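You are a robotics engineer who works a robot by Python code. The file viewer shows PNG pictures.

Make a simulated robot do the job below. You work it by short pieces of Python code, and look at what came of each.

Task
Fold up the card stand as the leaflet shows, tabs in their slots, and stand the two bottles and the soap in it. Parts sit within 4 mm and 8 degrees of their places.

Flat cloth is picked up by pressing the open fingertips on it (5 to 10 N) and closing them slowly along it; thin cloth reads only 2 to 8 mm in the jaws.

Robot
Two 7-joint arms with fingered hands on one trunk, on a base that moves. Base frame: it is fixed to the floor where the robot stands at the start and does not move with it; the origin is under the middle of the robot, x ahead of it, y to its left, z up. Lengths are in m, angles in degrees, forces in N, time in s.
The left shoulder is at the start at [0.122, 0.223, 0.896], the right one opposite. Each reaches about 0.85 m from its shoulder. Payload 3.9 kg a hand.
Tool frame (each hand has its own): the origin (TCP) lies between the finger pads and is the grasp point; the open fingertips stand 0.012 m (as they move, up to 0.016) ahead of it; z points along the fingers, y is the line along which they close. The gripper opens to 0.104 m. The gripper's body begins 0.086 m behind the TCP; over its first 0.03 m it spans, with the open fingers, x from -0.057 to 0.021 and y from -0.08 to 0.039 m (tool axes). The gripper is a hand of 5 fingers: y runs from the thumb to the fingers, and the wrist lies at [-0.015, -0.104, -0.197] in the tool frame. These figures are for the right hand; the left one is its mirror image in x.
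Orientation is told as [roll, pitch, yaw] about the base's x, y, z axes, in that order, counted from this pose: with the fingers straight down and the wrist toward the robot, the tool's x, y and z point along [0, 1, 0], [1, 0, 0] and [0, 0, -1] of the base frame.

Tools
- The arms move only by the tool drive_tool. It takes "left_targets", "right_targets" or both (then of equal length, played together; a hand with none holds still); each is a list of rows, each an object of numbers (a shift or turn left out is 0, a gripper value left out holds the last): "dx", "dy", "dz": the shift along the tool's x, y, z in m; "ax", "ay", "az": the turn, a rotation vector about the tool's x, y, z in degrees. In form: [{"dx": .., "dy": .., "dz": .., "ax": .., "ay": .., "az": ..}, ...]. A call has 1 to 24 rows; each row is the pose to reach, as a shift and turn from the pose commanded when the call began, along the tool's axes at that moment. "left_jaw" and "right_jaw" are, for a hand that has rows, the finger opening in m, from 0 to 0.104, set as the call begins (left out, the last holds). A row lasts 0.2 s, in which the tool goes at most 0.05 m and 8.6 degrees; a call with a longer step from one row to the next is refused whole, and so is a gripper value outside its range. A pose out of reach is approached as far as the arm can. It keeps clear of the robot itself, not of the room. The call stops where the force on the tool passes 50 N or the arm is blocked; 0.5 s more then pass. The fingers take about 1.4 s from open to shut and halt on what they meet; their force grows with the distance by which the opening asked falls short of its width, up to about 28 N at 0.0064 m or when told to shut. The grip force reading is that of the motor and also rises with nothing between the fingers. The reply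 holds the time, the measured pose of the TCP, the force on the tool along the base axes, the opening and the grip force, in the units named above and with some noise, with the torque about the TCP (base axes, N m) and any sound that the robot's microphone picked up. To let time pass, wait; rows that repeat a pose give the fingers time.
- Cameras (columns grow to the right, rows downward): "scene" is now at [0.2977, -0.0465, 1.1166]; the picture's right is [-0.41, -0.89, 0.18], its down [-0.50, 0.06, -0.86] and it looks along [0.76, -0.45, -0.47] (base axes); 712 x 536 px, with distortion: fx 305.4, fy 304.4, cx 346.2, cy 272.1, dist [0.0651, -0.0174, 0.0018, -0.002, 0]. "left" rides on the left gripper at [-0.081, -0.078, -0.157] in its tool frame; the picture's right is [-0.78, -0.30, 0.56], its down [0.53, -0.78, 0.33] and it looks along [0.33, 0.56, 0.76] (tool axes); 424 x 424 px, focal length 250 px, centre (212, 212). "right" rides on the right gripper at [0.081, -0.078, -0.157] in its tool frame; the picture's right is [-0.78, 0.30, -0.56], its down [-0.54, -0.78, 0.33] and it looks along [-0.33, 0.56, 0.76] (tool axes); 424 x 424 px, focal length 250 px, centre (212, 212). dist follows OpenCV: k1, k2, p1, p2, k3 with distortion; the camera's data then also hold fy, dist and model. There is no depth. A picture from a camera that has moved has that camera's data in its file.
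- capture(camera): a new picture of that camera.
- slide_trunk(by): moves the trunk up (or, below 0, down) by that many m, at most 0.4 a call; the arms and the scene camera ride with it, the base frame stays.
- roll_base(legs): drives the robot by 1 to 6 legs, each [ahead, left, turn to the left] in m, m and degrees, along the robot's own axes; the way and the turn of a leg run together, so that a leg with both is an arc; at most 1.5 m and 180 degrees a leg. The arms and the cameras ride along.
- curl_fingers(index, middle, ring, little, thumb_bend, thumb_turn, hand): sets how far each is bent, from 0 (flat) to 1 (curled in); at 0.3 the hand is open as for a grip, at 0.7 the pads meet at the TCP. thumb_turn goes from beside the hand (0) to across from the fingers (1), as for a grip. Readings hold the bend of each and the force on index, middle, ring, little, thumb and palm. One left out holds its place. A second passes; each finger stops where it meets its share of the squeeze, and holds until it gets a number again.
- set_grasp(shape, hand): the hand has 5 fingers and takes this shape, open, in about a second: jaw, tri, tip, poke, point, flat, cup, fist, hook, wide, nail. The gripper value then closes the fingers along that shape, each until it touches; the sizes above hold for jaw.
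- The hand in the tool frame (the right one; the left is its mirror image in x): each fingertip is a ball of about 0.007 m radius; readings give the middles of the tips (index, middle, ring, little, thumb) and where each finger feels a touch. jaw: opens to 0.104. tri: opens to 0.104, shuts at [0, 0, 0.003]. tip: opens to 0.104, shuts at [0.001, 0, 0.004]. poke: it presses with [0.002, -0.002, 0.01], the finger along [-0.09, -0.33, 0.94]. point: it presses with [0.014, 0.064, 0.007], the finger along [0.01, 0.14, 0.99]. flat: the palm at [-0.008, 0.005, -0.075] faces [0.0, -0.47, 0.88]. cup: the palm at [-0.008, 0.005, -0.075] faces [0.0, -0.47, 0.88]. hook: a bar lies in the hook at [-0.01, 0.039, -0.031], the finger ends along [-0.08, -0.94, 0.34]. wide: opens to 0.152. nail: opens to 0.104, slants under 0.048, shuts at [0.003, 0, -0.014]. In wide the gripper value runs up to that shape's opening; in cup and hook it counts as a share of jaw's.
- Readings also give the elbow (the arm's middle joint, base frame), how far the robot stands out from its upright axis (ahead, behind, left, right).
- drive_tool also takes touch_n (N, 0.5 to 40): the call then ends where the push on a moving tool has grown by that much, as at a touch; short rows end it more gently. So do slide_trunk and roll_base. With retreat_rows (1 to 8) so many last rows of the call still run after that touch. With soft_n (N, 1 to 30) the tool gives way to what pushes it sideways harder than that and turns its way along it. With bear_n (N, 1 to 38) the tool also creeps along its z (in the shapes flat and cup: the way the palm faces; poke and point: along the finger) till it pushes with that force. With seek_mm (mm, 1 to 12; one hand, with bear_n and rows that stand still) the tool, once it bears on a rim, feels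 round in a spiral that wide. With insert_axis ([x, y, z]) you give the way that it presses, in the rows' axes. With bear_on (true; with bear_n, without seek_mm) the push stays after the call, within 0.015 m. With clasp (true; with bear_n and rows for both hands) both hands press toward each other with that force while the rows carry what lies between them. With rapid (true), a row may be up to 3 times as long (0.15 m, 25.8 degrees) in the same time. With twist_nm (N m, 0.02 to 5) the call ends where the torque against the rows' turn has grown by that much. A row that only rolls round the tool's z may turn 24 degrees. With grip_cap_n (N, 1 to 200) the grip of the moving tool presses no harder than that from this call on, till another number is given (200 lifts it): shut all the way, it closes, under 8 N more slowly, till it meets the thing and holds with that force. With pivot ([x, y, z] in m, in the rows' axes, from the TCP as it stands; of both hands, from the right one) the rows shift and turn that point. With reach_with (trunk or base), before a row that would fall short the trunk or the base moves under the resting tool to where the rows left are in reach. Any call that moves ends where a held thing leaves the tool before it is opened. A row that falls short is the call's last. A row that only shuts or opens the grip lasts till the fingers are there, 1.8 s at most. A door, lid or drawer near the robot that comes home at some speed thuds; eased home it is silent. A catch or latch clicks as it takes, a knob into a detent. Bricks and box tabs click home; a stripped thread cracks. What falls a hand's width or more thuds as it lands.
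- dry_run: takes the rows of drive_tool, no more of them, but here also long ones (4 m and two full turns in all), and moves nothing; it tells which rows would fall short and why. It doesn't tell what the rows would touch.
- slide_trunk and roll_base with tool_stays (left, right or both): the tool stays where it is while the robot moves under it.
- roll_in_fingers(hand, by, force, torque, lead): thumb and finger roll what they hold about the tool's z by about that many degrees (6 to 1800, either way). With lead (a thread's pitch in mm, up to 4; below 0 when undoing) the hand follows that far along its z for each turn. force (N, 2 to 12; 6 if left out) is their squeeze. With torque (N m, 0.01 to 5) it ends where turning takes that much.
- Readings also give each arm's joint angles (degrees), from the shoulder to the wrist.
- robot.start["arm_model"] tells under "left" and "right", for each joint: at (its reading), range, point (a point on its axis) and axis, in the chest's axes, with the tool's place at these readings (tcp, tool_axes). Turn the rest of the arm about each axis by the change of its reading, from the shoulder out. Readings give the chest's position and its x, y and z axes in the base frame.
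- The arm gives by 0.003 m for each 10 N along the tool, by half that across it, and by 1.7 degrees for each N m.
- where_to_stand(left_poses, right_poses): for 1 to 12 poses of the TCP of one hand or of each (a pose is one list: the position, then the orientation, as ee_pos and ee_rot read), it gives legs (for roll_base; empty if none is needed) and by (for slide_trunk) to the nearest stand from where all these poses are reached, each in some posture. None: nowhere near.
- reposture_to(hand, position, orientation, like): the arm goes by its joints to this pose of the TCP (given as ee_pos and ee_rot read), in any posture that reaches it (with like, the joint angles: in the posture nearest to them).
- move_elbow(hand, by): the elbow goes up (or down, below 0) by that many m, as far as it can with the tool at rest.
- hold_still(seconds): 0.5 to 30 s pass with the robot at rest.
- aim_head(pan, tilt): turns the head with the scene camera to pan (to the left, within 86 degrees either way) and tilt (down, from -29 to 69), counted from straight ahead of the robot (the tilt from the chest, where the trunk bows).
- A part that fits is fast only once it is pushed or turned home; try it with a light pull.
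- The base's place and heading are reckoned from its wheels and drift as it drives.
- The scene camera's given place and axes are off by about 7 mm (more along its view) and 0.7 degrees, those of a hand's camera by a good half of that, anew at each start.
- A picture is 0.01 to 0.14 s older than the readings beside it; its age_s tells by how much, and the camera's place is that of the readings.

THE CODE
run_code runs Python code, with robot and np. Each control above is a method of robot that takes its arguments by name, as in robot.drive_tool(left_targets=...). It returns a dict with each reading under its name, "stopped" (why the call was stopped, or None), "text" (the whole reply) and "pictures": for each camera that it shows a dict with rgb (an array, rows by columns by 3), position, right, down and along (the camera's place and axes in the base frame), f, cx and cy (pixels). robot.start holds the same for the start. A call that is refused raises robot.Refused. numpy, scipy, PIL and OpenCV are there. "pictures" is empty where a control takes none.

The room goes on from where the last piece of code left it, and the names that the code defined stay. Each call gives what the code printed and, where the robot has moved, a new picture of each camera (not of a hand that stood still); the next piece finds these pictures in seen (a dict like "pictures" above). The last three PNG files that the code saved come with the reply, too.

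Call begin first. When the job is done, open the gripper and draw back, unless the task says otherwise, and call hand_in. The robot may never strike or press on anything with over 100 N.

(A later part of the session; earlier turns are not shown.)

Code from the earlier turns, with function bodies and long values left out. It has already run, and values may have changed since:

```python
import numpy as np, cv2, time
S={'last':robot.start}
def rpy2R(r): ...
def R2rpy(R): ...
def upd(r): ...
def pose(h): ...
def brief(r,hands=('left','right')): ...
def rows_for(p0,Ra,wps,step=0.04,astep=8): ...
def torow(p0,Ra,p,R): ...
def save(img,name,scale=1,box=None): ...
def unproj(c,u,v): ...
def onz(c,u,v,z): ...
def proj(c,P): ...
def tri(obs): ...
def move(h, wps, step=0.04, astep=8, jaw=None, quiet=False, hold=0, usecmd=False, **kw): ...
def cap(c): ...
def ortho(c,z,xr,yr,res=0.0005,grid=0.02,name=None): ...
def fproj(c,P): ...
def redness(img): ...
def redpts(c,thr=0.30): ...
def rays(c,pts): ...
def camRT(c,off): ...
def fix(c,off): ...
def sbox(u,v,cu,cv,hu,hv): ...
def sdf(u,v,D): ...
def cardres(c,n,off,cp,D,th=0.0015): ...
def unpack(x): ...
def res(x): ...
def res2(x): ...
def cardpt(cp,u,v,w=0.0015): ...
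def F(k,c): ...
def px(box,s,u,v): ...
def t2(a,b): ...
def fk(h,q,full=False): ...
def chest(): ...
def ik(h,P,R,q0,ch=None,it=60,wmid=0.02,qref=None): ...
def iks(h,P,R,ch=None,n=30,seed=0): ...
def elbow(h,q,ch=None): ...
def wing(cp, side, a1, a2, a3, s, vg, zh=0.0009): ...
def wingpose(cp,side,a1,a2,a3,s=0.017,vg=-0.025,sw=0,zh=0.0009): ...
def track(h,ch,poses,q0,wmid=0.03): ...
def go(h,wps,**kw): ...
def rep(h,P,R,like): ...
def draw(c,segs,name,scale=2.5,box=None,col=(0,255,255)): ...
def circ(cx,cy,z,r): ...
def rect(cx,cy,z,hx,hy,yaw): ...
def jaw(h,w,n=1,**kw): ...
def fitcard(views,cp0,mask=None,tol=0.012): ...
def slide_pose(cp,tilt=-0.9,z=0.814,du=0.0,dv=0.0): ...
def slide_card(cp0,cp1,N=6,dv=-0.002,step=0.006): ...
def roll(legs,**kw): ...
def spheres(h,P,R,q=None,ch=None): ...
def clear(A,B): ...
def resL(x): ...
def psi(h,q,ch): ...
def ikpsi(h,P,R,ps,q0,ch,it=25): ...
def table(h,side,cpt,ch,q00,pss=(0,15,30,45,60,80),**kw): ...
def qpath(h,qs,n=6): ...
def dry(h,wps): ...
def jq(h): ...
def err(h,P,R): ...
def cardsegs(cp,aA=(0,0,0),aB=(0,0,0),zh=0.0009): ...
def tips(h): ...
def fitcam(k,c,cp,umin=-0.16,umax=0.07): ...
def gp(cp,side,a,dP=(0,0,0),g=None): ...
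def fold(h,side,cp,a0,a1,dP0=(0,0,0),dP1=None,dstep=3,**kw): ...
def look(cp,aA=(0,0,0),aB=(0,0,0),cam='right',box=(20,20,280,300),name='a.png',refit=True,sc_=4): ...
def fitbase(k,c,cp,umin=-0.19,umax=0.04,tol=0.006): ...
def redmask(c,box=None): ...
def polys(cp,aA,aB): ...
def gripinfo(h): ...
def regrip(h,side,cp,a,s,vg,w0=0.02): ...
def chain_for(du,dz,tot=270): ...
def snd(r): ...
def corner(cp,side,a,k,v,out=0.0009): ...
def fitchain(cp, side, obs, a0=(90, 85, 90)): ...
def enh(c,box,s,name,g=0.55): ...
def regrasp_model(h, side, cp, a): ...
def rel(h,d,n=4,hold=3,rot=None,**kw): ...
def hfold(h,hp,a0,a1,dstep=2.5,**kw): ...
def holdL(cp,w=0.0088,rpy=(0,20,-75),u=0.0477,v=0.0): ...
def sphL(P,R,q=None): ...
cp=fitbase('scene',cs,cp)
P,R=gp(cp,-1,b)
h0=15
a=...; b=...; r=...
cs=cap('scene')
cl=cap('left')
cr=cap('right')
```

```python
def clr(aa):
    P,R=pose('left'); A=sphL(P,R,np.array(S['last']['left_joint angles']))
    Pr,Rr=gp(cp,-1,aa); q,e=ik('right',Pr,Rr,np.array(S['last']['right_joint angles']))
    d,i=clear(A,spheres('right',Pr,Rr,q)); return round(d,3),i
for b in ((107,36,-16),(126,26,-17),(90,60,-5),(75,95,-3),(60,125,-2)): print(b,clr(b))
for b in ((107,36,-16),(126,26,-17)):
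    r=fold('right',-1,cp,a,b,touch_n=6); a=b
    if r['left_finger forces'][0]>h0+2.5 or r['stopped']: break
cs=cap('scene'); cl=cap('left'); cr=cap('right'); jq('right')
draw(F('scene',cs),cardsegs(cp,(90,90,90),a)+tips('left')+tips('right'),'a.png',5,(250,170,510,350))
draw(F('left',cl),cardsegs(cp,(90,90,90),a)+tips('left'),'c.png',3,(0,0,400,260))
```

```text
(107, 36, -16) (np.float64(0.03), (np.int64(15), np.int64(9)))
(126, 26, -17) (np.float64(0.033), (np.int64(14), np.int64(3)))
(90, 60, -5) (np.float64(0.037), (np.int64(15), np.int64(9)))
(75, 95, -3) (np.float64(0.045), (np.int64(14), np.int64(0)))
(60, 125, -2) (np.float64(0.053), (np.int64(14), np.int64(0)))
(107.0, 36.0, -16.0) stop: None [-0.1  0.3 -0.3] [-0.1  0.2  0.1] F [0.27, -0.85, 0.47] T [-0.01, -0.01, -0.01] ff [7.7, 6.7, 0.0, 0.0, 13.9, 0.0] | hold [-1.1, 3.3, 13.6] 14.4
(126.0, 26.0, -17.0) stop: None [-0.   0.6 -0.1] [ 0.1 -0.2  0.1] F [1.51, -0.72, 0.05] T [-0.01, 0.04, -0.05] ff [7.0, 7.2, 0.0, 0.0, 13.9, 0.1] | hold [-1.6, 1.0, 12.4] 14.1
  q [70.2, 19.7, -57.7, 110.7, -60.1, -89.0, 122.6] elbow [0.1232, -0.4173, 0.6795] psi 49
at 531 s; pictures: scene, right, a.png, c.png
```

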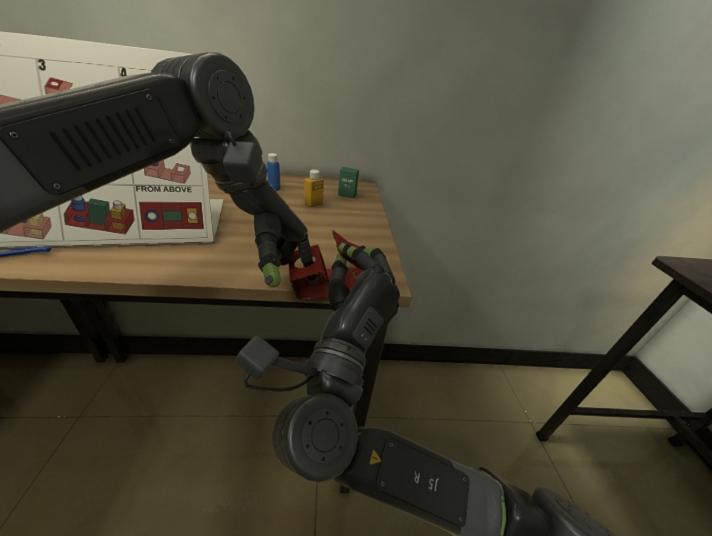

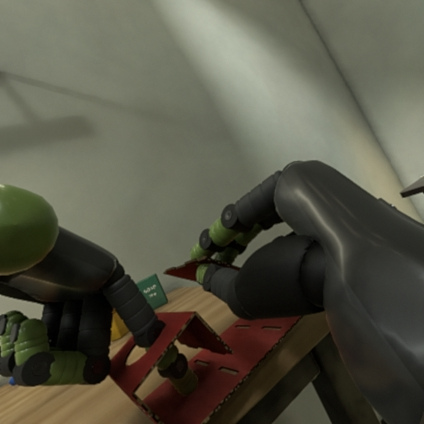

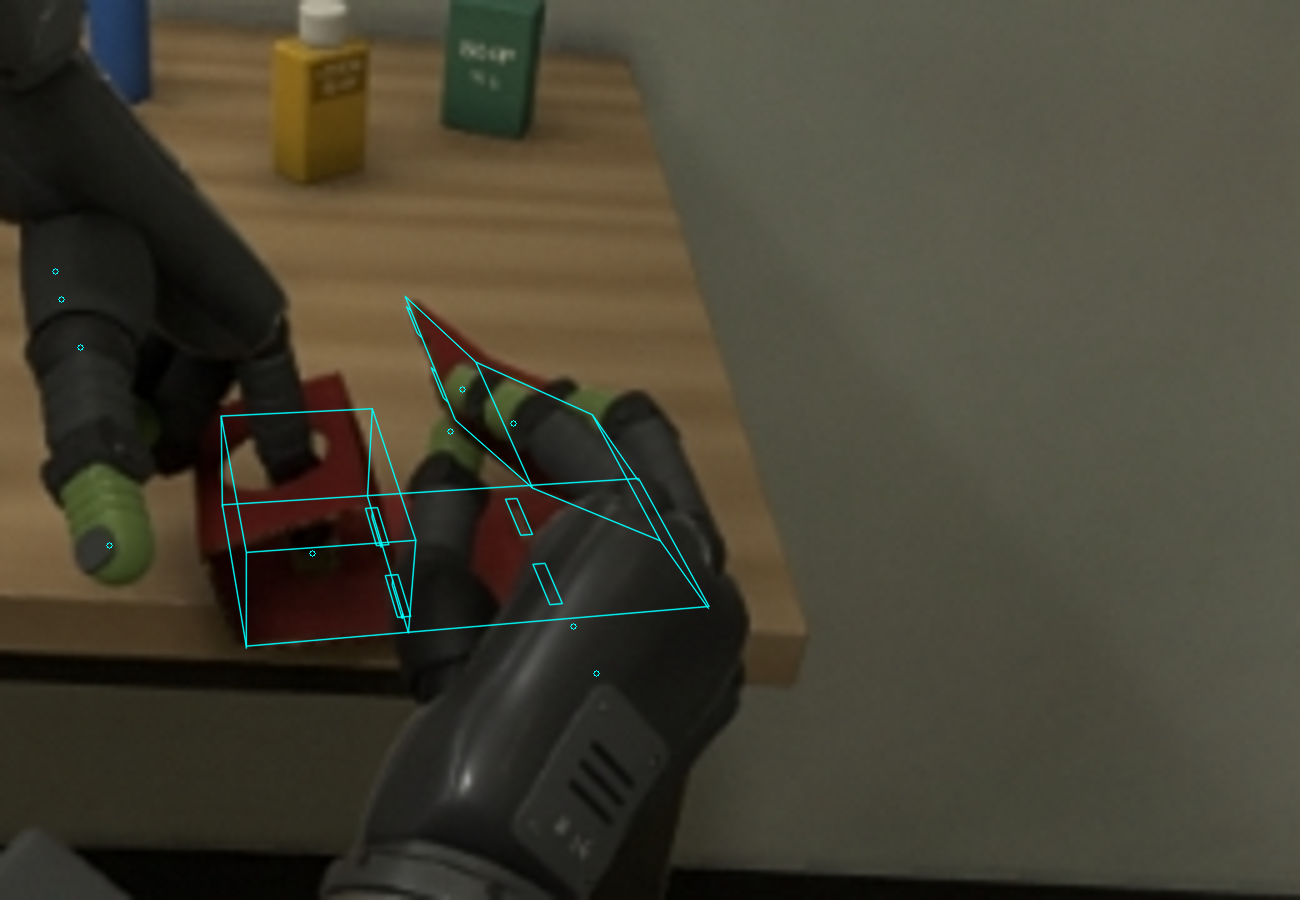

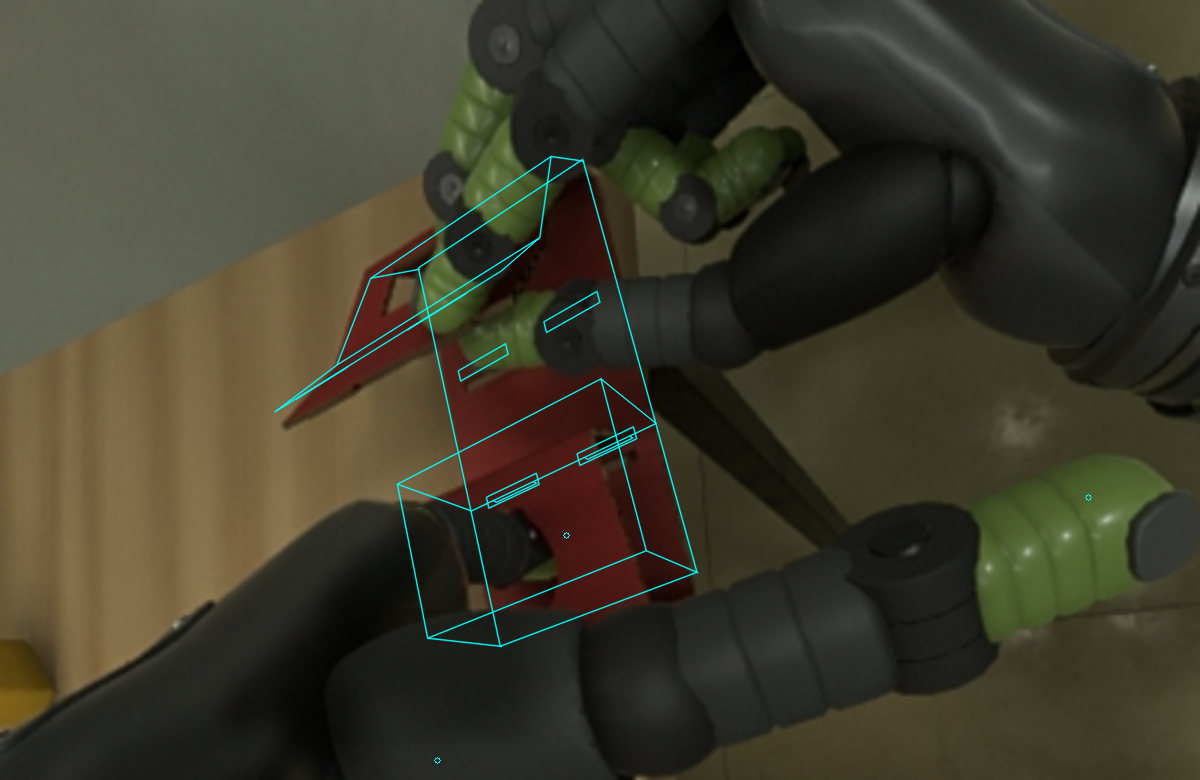

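```python
enh(cr,(60,260,320,424),5,'b.png',g=0.6)
enh(cs,(275,225,355,310),10,'a.png',g=0.6)
enh(cl,(120,120,260,230),7,'c.png',g=0.6)
r=upd(robot.hold_still(seconds=1)); print(r['text'])
```

```text
clock: 532.3
left_ee_pos: [0.4421, -0.1074, 0.8248]
left_ee_rot: [-0.2, 18.0, -73.1]
left_wrist_force: [-1.4, 1.6, 14.5]
left_mean force: [-1.58, 1.33, 14.09]
left_wrist_torque: [-0.99, -0.14, -0.09]
left_grip_width: 0.1473
left_finger_force: 7.5
left_shape: fingers
left_bend: [0.18, 1.0, 1.0, 1.0, 0.34, 0.1]
left_finger forces: [14.1, 0.0, 0.0, 0.0, 0.0, 0.1]
left_fingertips: [[-0.0075, 0.0746, -0.0046], [0.0095, -0.0076, -0.0571], [0.025, -0.0101, -0.0636], [0.037, -0.009, -0.0664], [-0.1047, -0.038, -0.0684]]
left_touch: [[-0.0091, 0.0765, -0.0012], -, -, -, -]
left_joint angles: [131.0, 1.4, -93.5, 40.8, 113.8, -84.8, -32.2]
left_elbow: [0.2039, 0.1107, 0.988]
right_ee_pos: [0.4333, -0.2215, 0.8683]
right_ee_rot: [90.2, -38.0, -87.5]
right_wrist_force: [1.7, -0.4, 0.6]
right_mean force: [1.81, -1.04, 0.26]
right_wrist_torque: [-0.06, 0.0, -0.04]
right_grip_width: 0.0
right_finger_force: 14.2
right_shape: tri
right_bend: [0.71, 0.7, 1.0, 1.0, 0.7, 1.0]
right_finger forces: [7.3, 6.9, 0.0, 0.0, 13.6, 0.0]
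right_fingertips: [[0.0093, 0.0027, 0.0042], [-0.0091, 0.0061, 0.0031], [-0.0249, -0.0042, -0.0648], [-0.0371, -0.0066, -0.0715], [-0.0002, -0.0079, 0.0023]]
right_touch: [[0.0083, -0.002, 0.0038], [-0.01, 0.0023, 0.0038], -, -, [0.0011, -0.003, 0.0014]]
right_joint angles: [70.3, 19.6, -57.7, 110.7, -60.1, -89.0, 122.6]
right_elbow: [0.1232, -0.4173, 0.6795]
trunk travel left (down, up): [-0.046, 0.346]
robot x, y, heading: [-0.2358, -0.1008, -0.1]
stands out: [0.75, 0.458, 0.281, 0.388]
chest position: [-0.1427, -0.0984, 0.9055]
chest axes: [[0.9123, -0.0031, -0.4094], [0.0034, 1.0, 0.0001], [0.4094, -0.0015, 0.9123]]
head pan, tilt: [-12.0, 12.0]
at 532 s; pictures: scene, b.png, a.png, c.png
```

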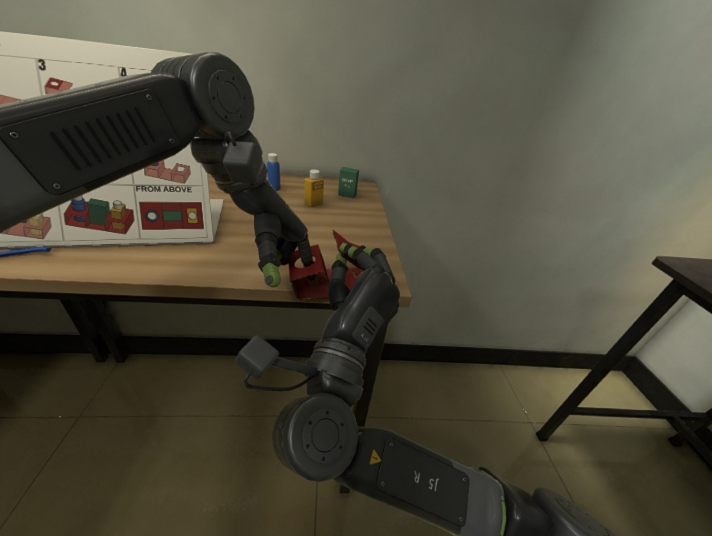

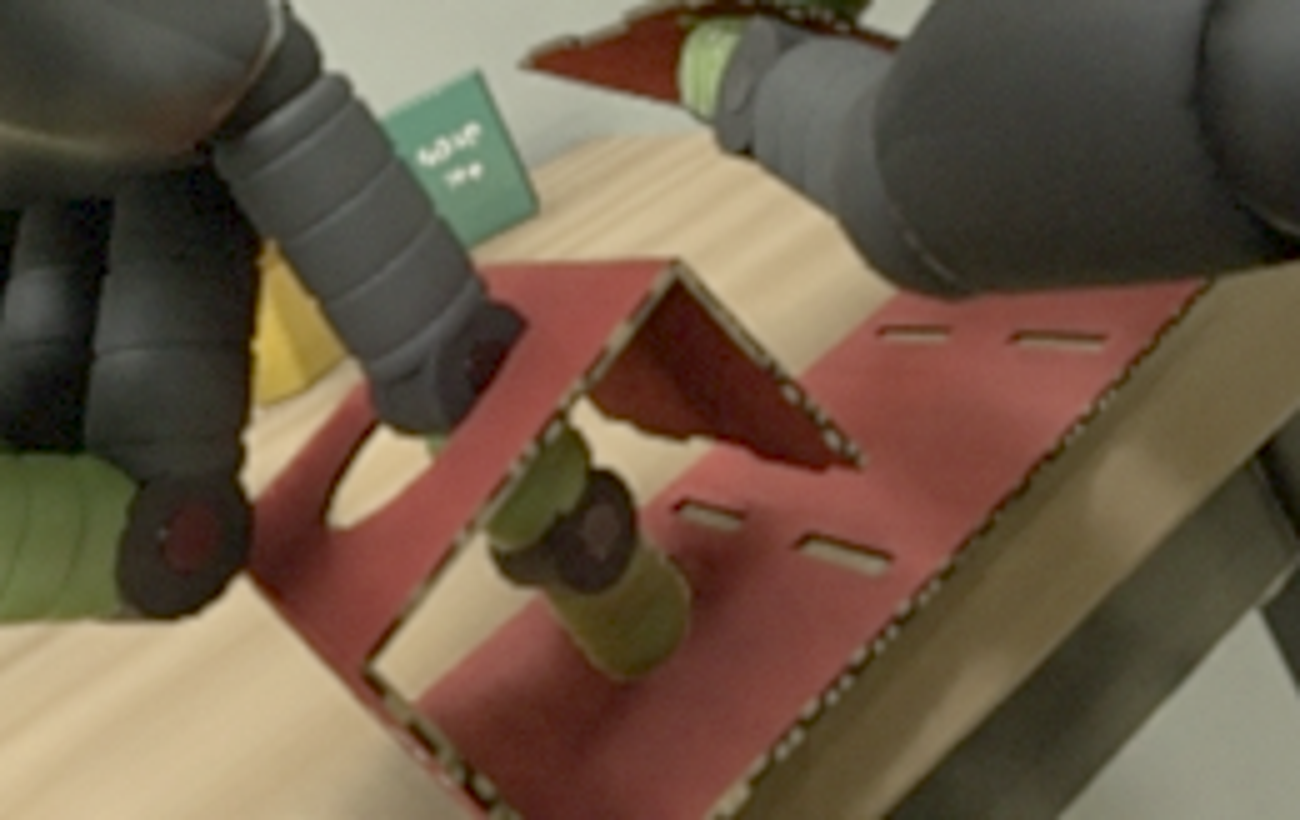

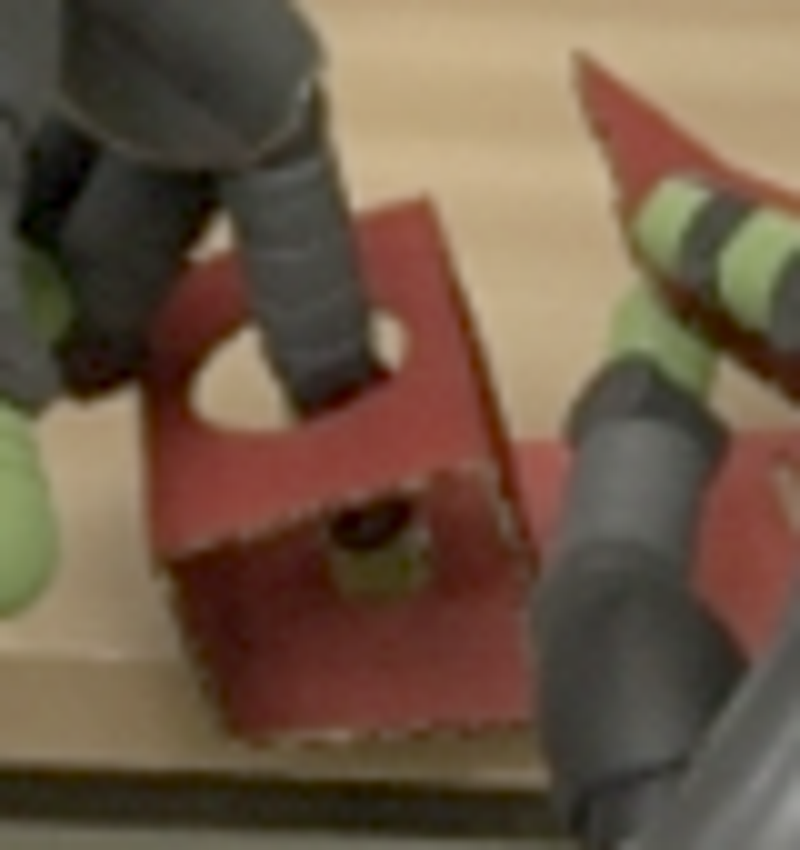

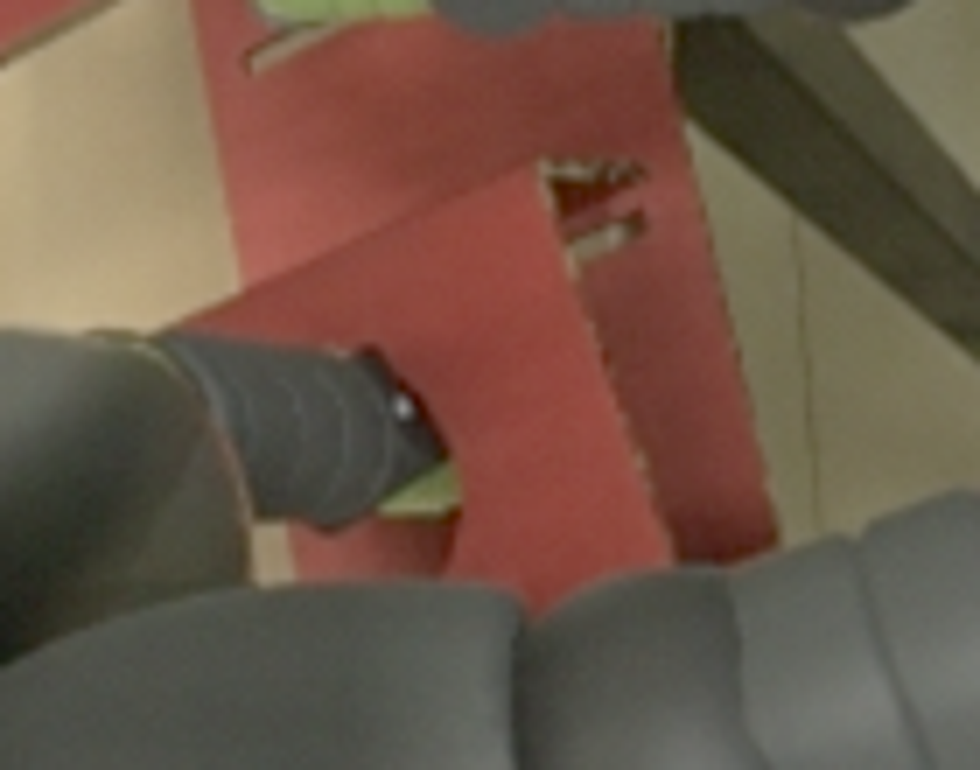

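```python
seq=[(95,55,-10),(80,90,-15),(72,121,-22),(80,90,45),(84,81,85),(88,72,124),(90,86,90)]
print(dry('right',[gp(cp,-1,b) for b in seq]))
for b in seq: print(b,clr(b))
for b in seq[:2]:
    r=fold('right',-1,cp,a,b,touch_n=6); a=b
    if r['left_finger forces'][0]>h0+2.5 or r['stopped']: break
cs=cap('scene'); cl=cap('left'); cr=cap('right'); jq('right')
draw(F('scene',cs),cardsegs(cp,(73,88,90),a)+tips('left')+tips('right'),'a.png',5,(250,170,510,350))
draw(F('right',cr),cardsegs(cp,(73,88,90),a)+tips('left')+tips('right'),'b.png',3,(20,120,400,424))
draw(F('left',cl),cardsegs(cp,(73,88,90),a)+tips('left'),'c.png',3,(0,0,400,260))
```

```text
every row is in reach
(95, 55, -10) (np.float64(0.032), (np.int64(15), np.int64(9)))
(80, 90, -15) (np.float64(0.044), (np.int64(14), np.int64(0)))
(72, 121, -22) (np.float64(0.047), (np.int64(14), np.int64(0)))
(80, 90, 45) (np.float64(0.042), (np.int64(14), np.int64(1)))
(84, 81, 85) (np.float64(0.045), (np.int64(14), np.int64(1)))
(88, 72, 124) (np.float64(0.054), (np.int64(14), np.int64(1)))
(90, 86, 90) (np.float64(0.044), (np.int64(13), np.int64(1)))
(95.0, 55.0, -10.0) stop: None [-0.9  1.3 -0.1] [0.2 0.1 0. ] F [0.24, -0.05, 1.14] T [0.02, -0.02, -0.04] ff [7.9, 6.2, 0.1, 0.0, 13.8, 0.1] | hold [-1.0, 1.3, 14.0] 14.0
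(80.0, 90.0, -15.0) stop: None [0.2 0.7 1. ] [ 0.1 -0.2  0. ] F [0.17, 0.3, 0.73] T [-0.01, -0.02, -0.06] ff [7.4, 6.8, 0.1, 0.0, 13.5, 0.0] | hold [-0.5, 3.4, 13.8] 14.4
  q [70.5, 30.3, -62.7, 112.0, -63.8, -80.4, 117.4] elbow [0.1065, -0.4746, 0.6953] psi 59
at 539 s; pictures: scene, right, a.png, b.png, c.png
```

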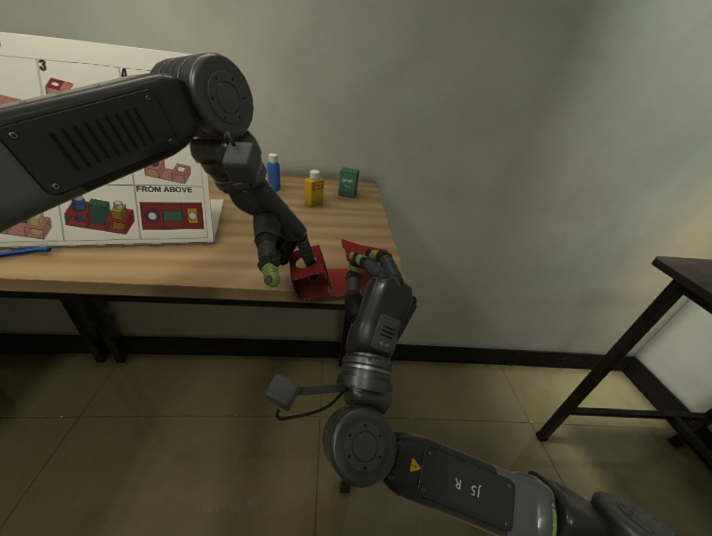

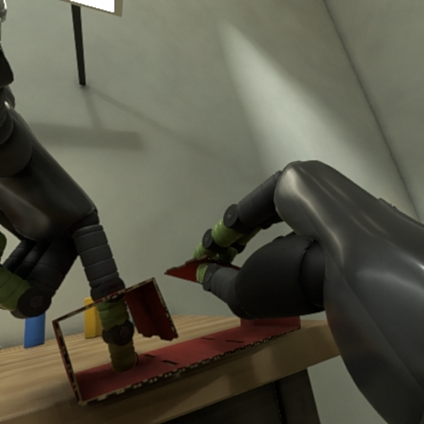

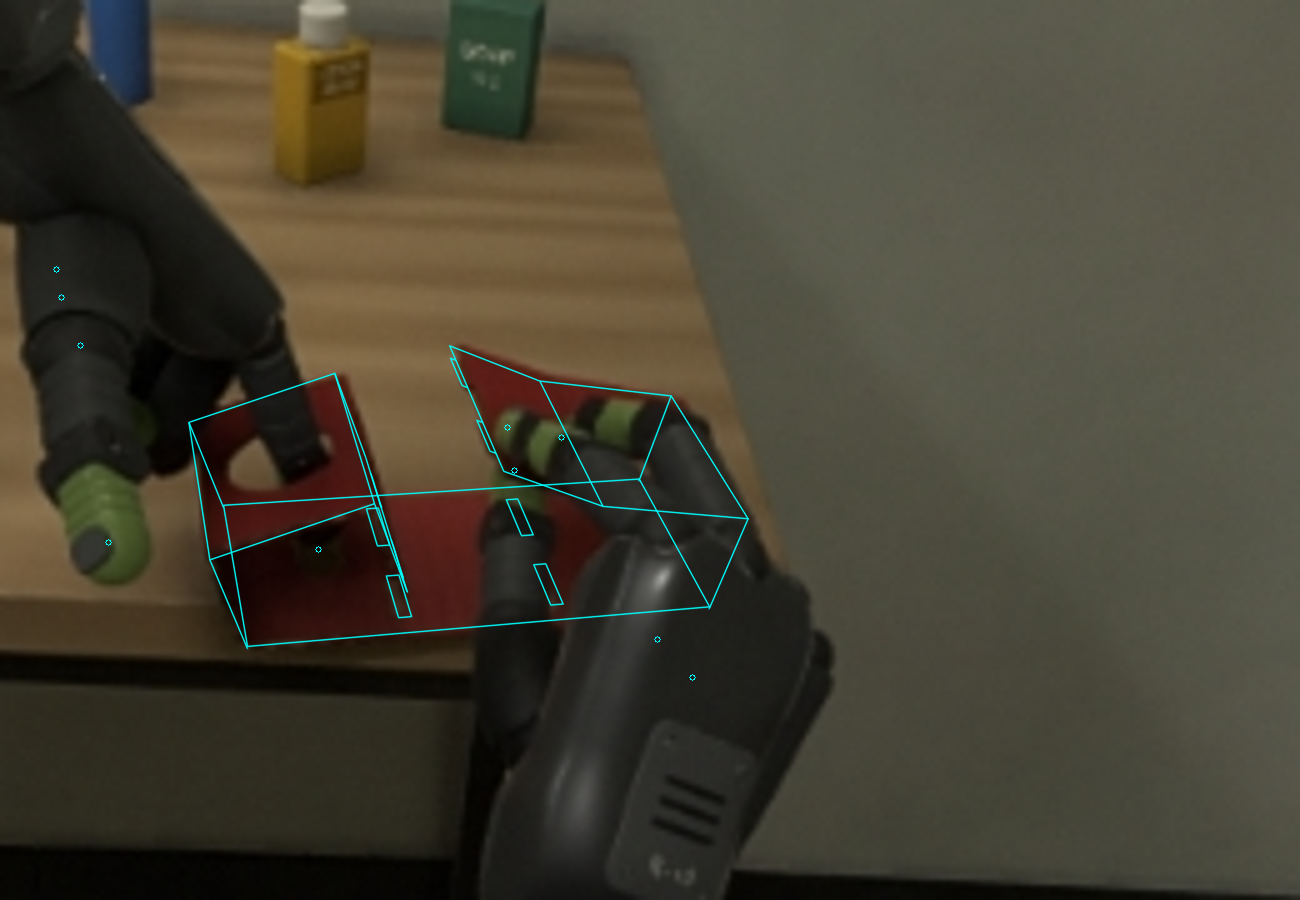

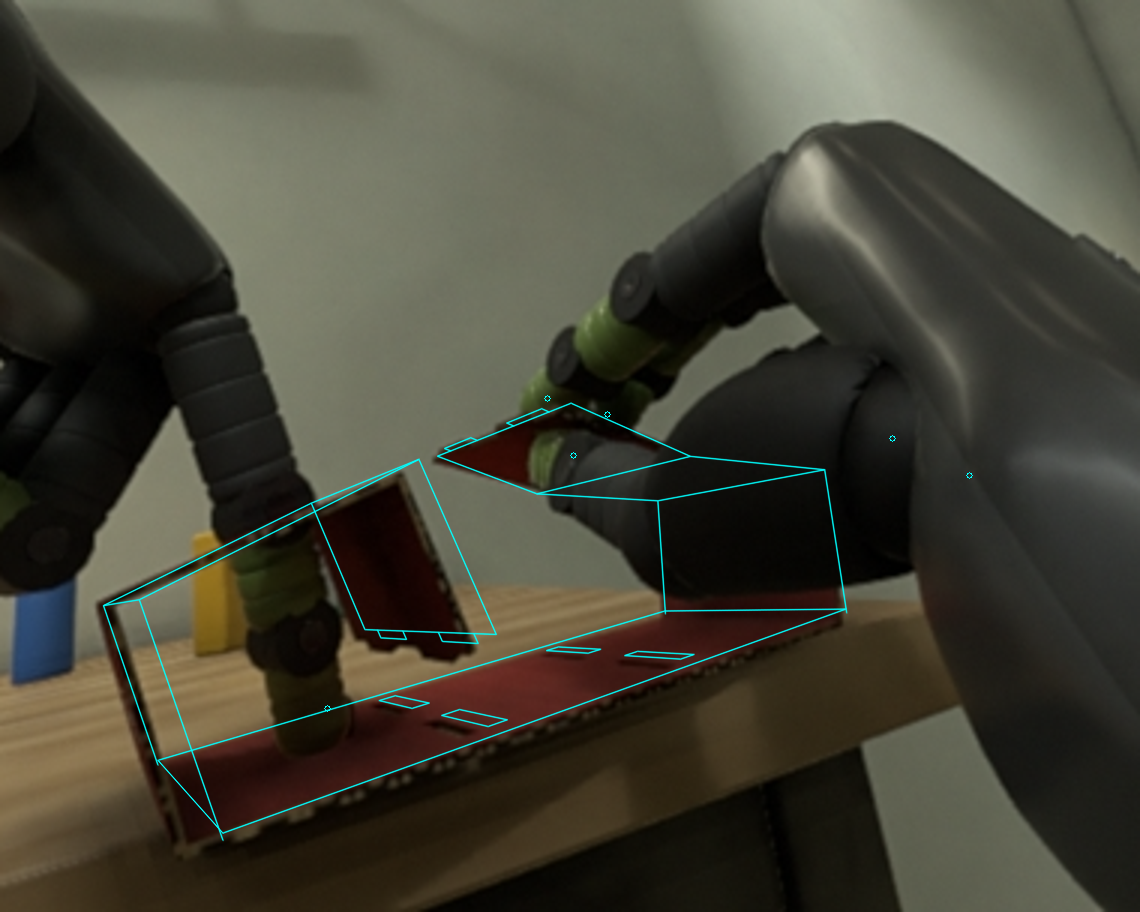

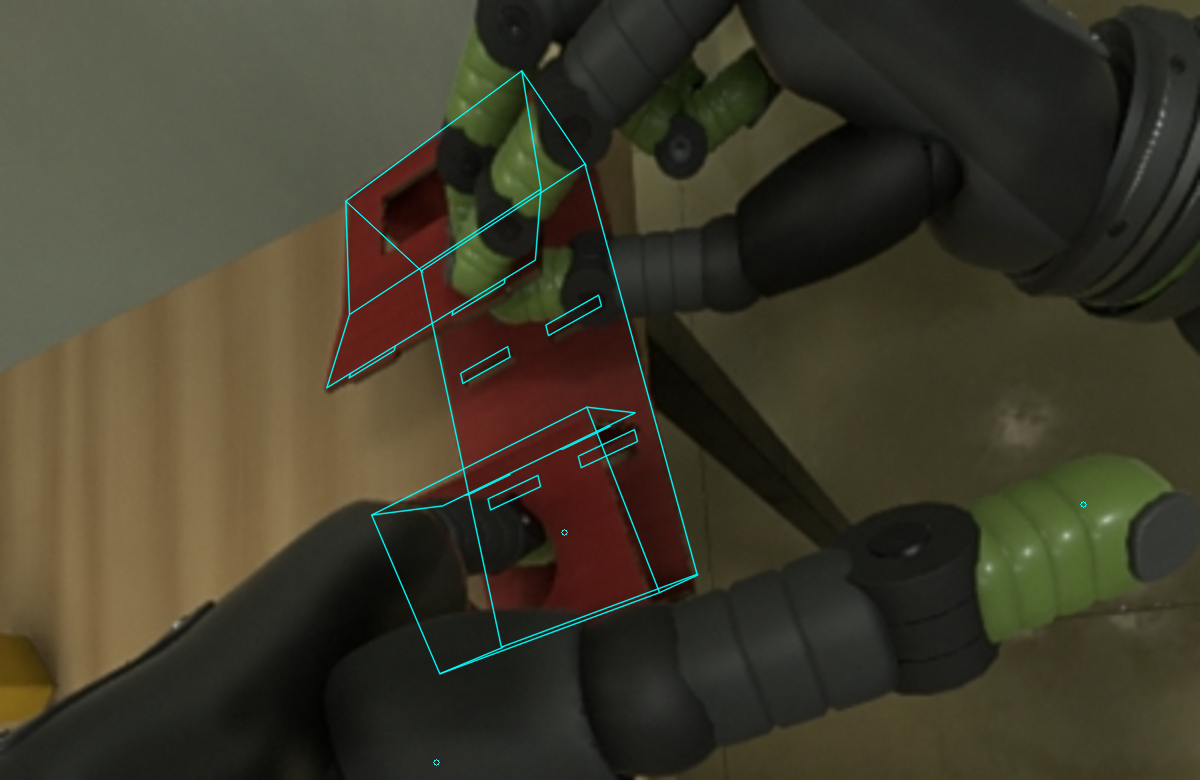

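```python
print(S['last']['left_bend'],tips('left')[0])
r=rel('left',[0,0,0.0028],n=3,hold=4); print(r['left_bend'],tips('left')[0]); h0=r['left_finger forces'][0]
for b in [(75,108,-19),(72,121,-22)]:
    r=fold('right',-1,cp,a,b,touch_n=5); a=b
    if r['left_finger forces'][0]>h0+2.5 or r['stopped']: break
cs=cap('scene'); cl=cap('left'); cr=cap('right'); jq('right')
draw(F('scene',cs),cardsegs(cp,(76,88,90),a)+tips('left')+tips('right'),'a.png',5,(250,170,510,350))
draw(F('right',cr),cardsegs(cp,(76,88,90),a)+tips('left')+tips('right'),'b.png',3,(20,120,400,424))
draw(F('left',cl),cardsegs(cp,(76,88,90),a)+tips('left'),'c.png',3,(0,0,400,260))
```

```text
[0.19, 1.0, 1.0, 1.0, 0.34, 0.11] [[ 0.4558 -0.1802  0.8078]]
t 540.7 stopped: None
  left [0.4425, -0.1062, 0.8261] [-0.1, 18.6, -73.1] F [-0.3, 2.8, 9.7] w 0.1477 ff [10.4, 0.0, 0.1, 0.0, 0.1, 0.1]
   mean [-0.46, 2.54, 10.42]
[0.18, 1.0, 1.0, 1.0, 0.34, 0.11] [[ 0.4562 -0.1791  0.8075]]
(75.0, 108.0, -19.0) stop: None [-0.5 -0.2  1.3] [ 0.2 -0.1  0. ] F [-0.06, 0.21, 0.83] T [-0.04, -0.01, -0.03] ff [7.6, 7.2, 0.0, 0.0, 14.0, 0.0] | hold [-0.5, 1.7, 9.9] 10.1
(72.0, 121.0, -22.0) stop: None [-0.3  1.8  0.4] [-0.2 -0.3 -0.1] F [0.94, 0.43, 1.18] T [-0.02, -0.02, -0.02] ff [7.2, 7.0, 0.0, 0.1, 13.4, 0.1] | hold [0.2, 2.3, 11.1] 10.5
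  q [70.8, 36.7, -68.3, 110.6, -69.5, -74.4, 114.3] elbow [0.095, -0.5033, 0.7092] psi 66
at 544 s; pictures: scene, right, a.png, b.png, c.png
```

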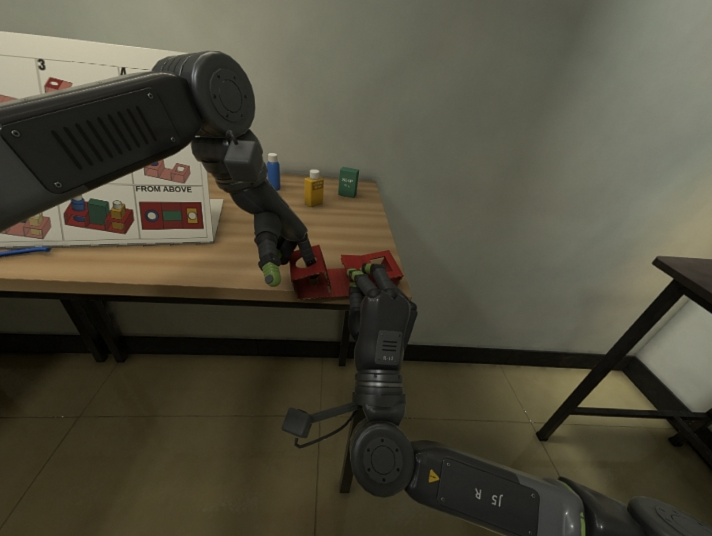

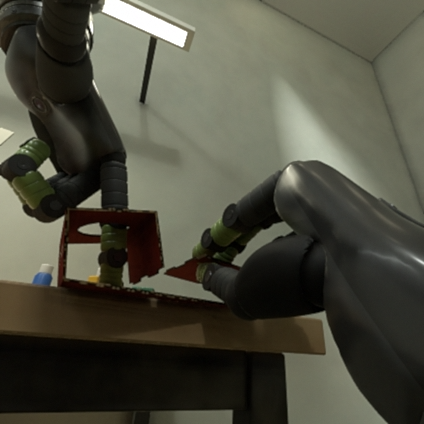

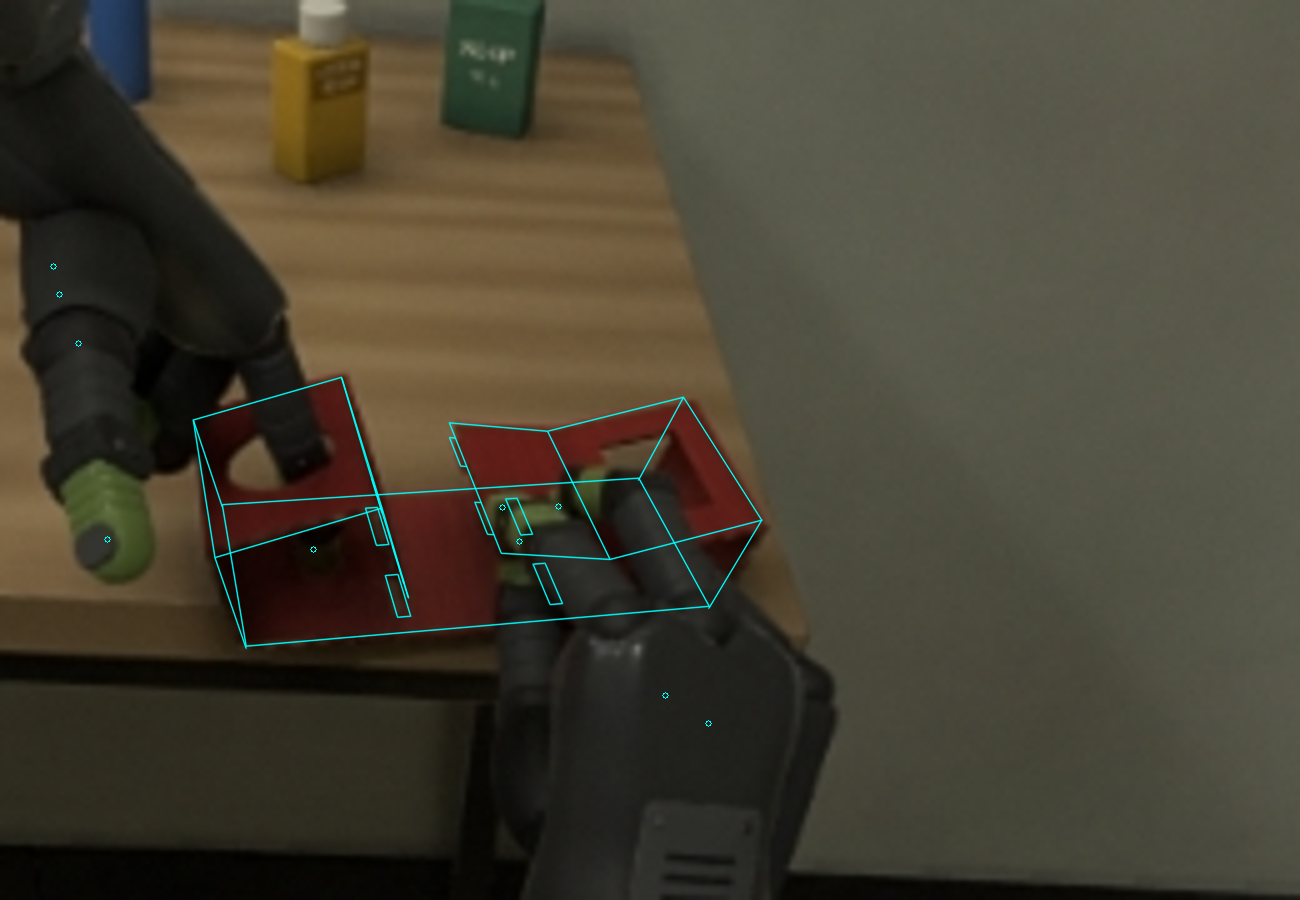

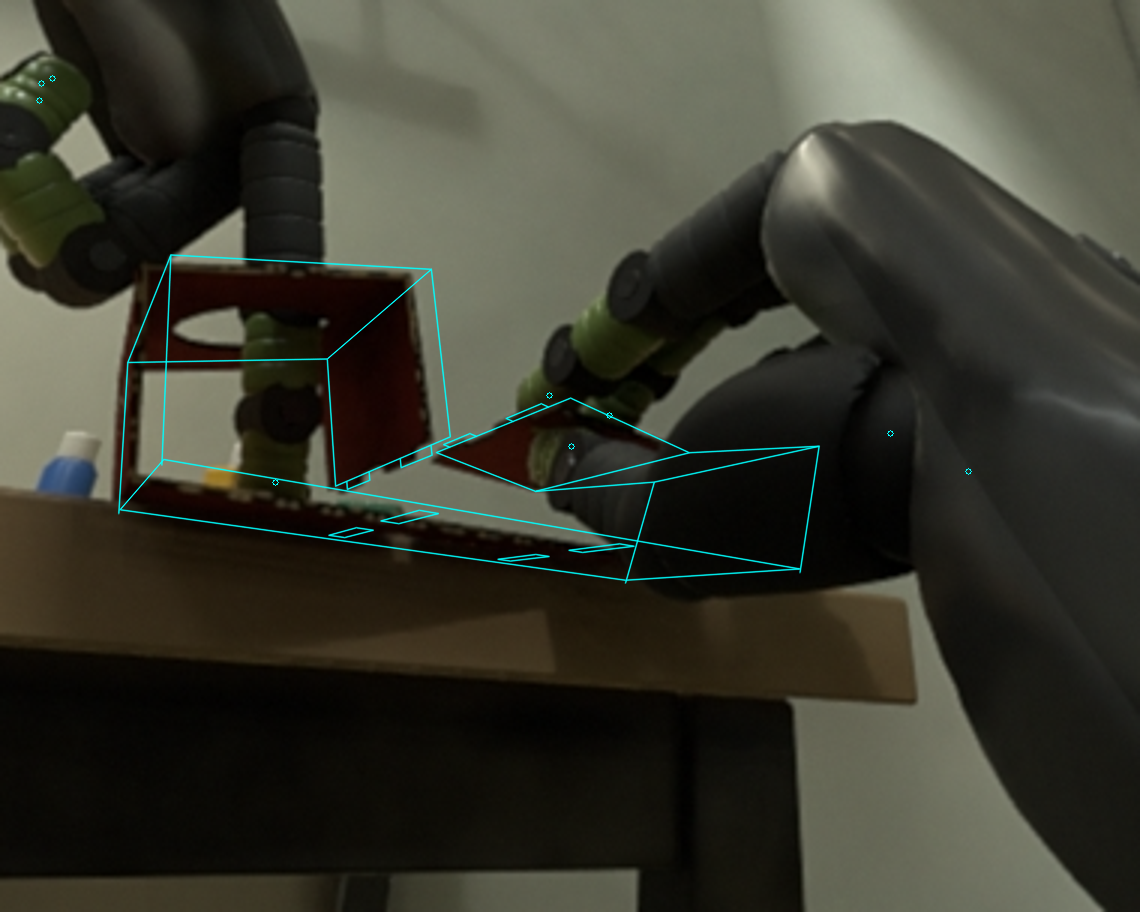

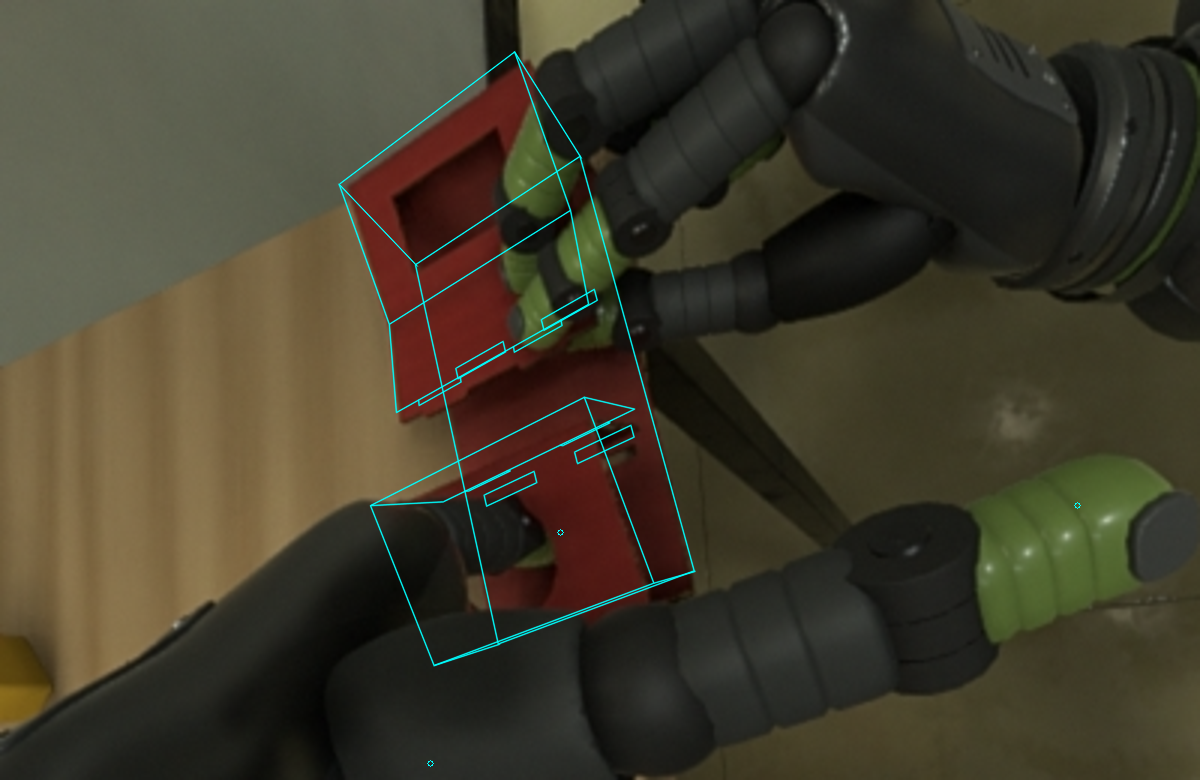

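```python
for b in [(78,100,15),(80,90,45),(84,81,85),(88,72,124)]:
    r=fold('right',-1,cp,a,b,touch_n=5); a=b
    if r['left_finger forces'][0]>h0+2.5 or r['stopped']: break
cs=cap('scene'); cl=cap('left'); cr=cap('right'); jq('right')
draw(F('scene',cs),cardsegs(cp,(76,88,90),a)+tips('left')+tips('right'),'a.png',5,(250,170,510,350))
draw(F('right',cr),cardsegs(cp,(76,88,90),a)+tips('left')+tips('right'),'b.png',3,(20,120,400,424))
draw(F('left',cl),cardsegs(cp,(76,88,90),a)+tips('left'),'c.png',3,(0,0,400,260))
```

```text
(78.0, 100.0, 15.0) stop: None [-0.  -0.5  0.4] [ 0.2  0.1 -0. ] F [0.97, -0.1, -0.14] T [0.05, -0.03, -0.03] ff [8.6, 4.6, 0.0, 0.0, 13.3, 0.0] | hold [-0.5, 2.2, 9.8] 10.4
(80.0, 90.0, 45.0) stop: None [-1.4  0.7 -1.1] [-0.   0.   0.1] F [0.41, 0.61, -0.04] T [0.01, 0.04, -0.02] ff [9.6, 3.5, 0.1, 0.1, 13.4, 0.0] | hold [-0.9, 2.2, 10.6] 10.5
(84.0, 81.0, 85.0) stop: None [-1.1 -0.1  0.1] [ 0.4 -0.1  0. ] F [0.89, 0.03, -0.96] T [0.05, 0.0, 0.02] ff [9.2, 3.9, 0.0, 0.1, 13.3, 0.0] | hold [-0.7, 2.1, 9.8] 10.1
(88.0, 72.0, 124.0) stop: None [-1.1 -1.6 -1.1] [-0.2  0.1  0.4] F [-0.31, 0.12, -0.63] T [0.04, 0.01, 0.02] ff [9.3, 4.1, 0.1, 0.0, 13.5, 0.0] | hold [0.1, 0.5, 8.3] 9.2
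  q [128.5, 61.7, -113.4, 119.0, -25.1, -17.8, 22.6] elbow [0.0567, -0.6025, 0.9283] psi 102
at 558 s; pictures: scene, right, a.png, b.png, c.png
```

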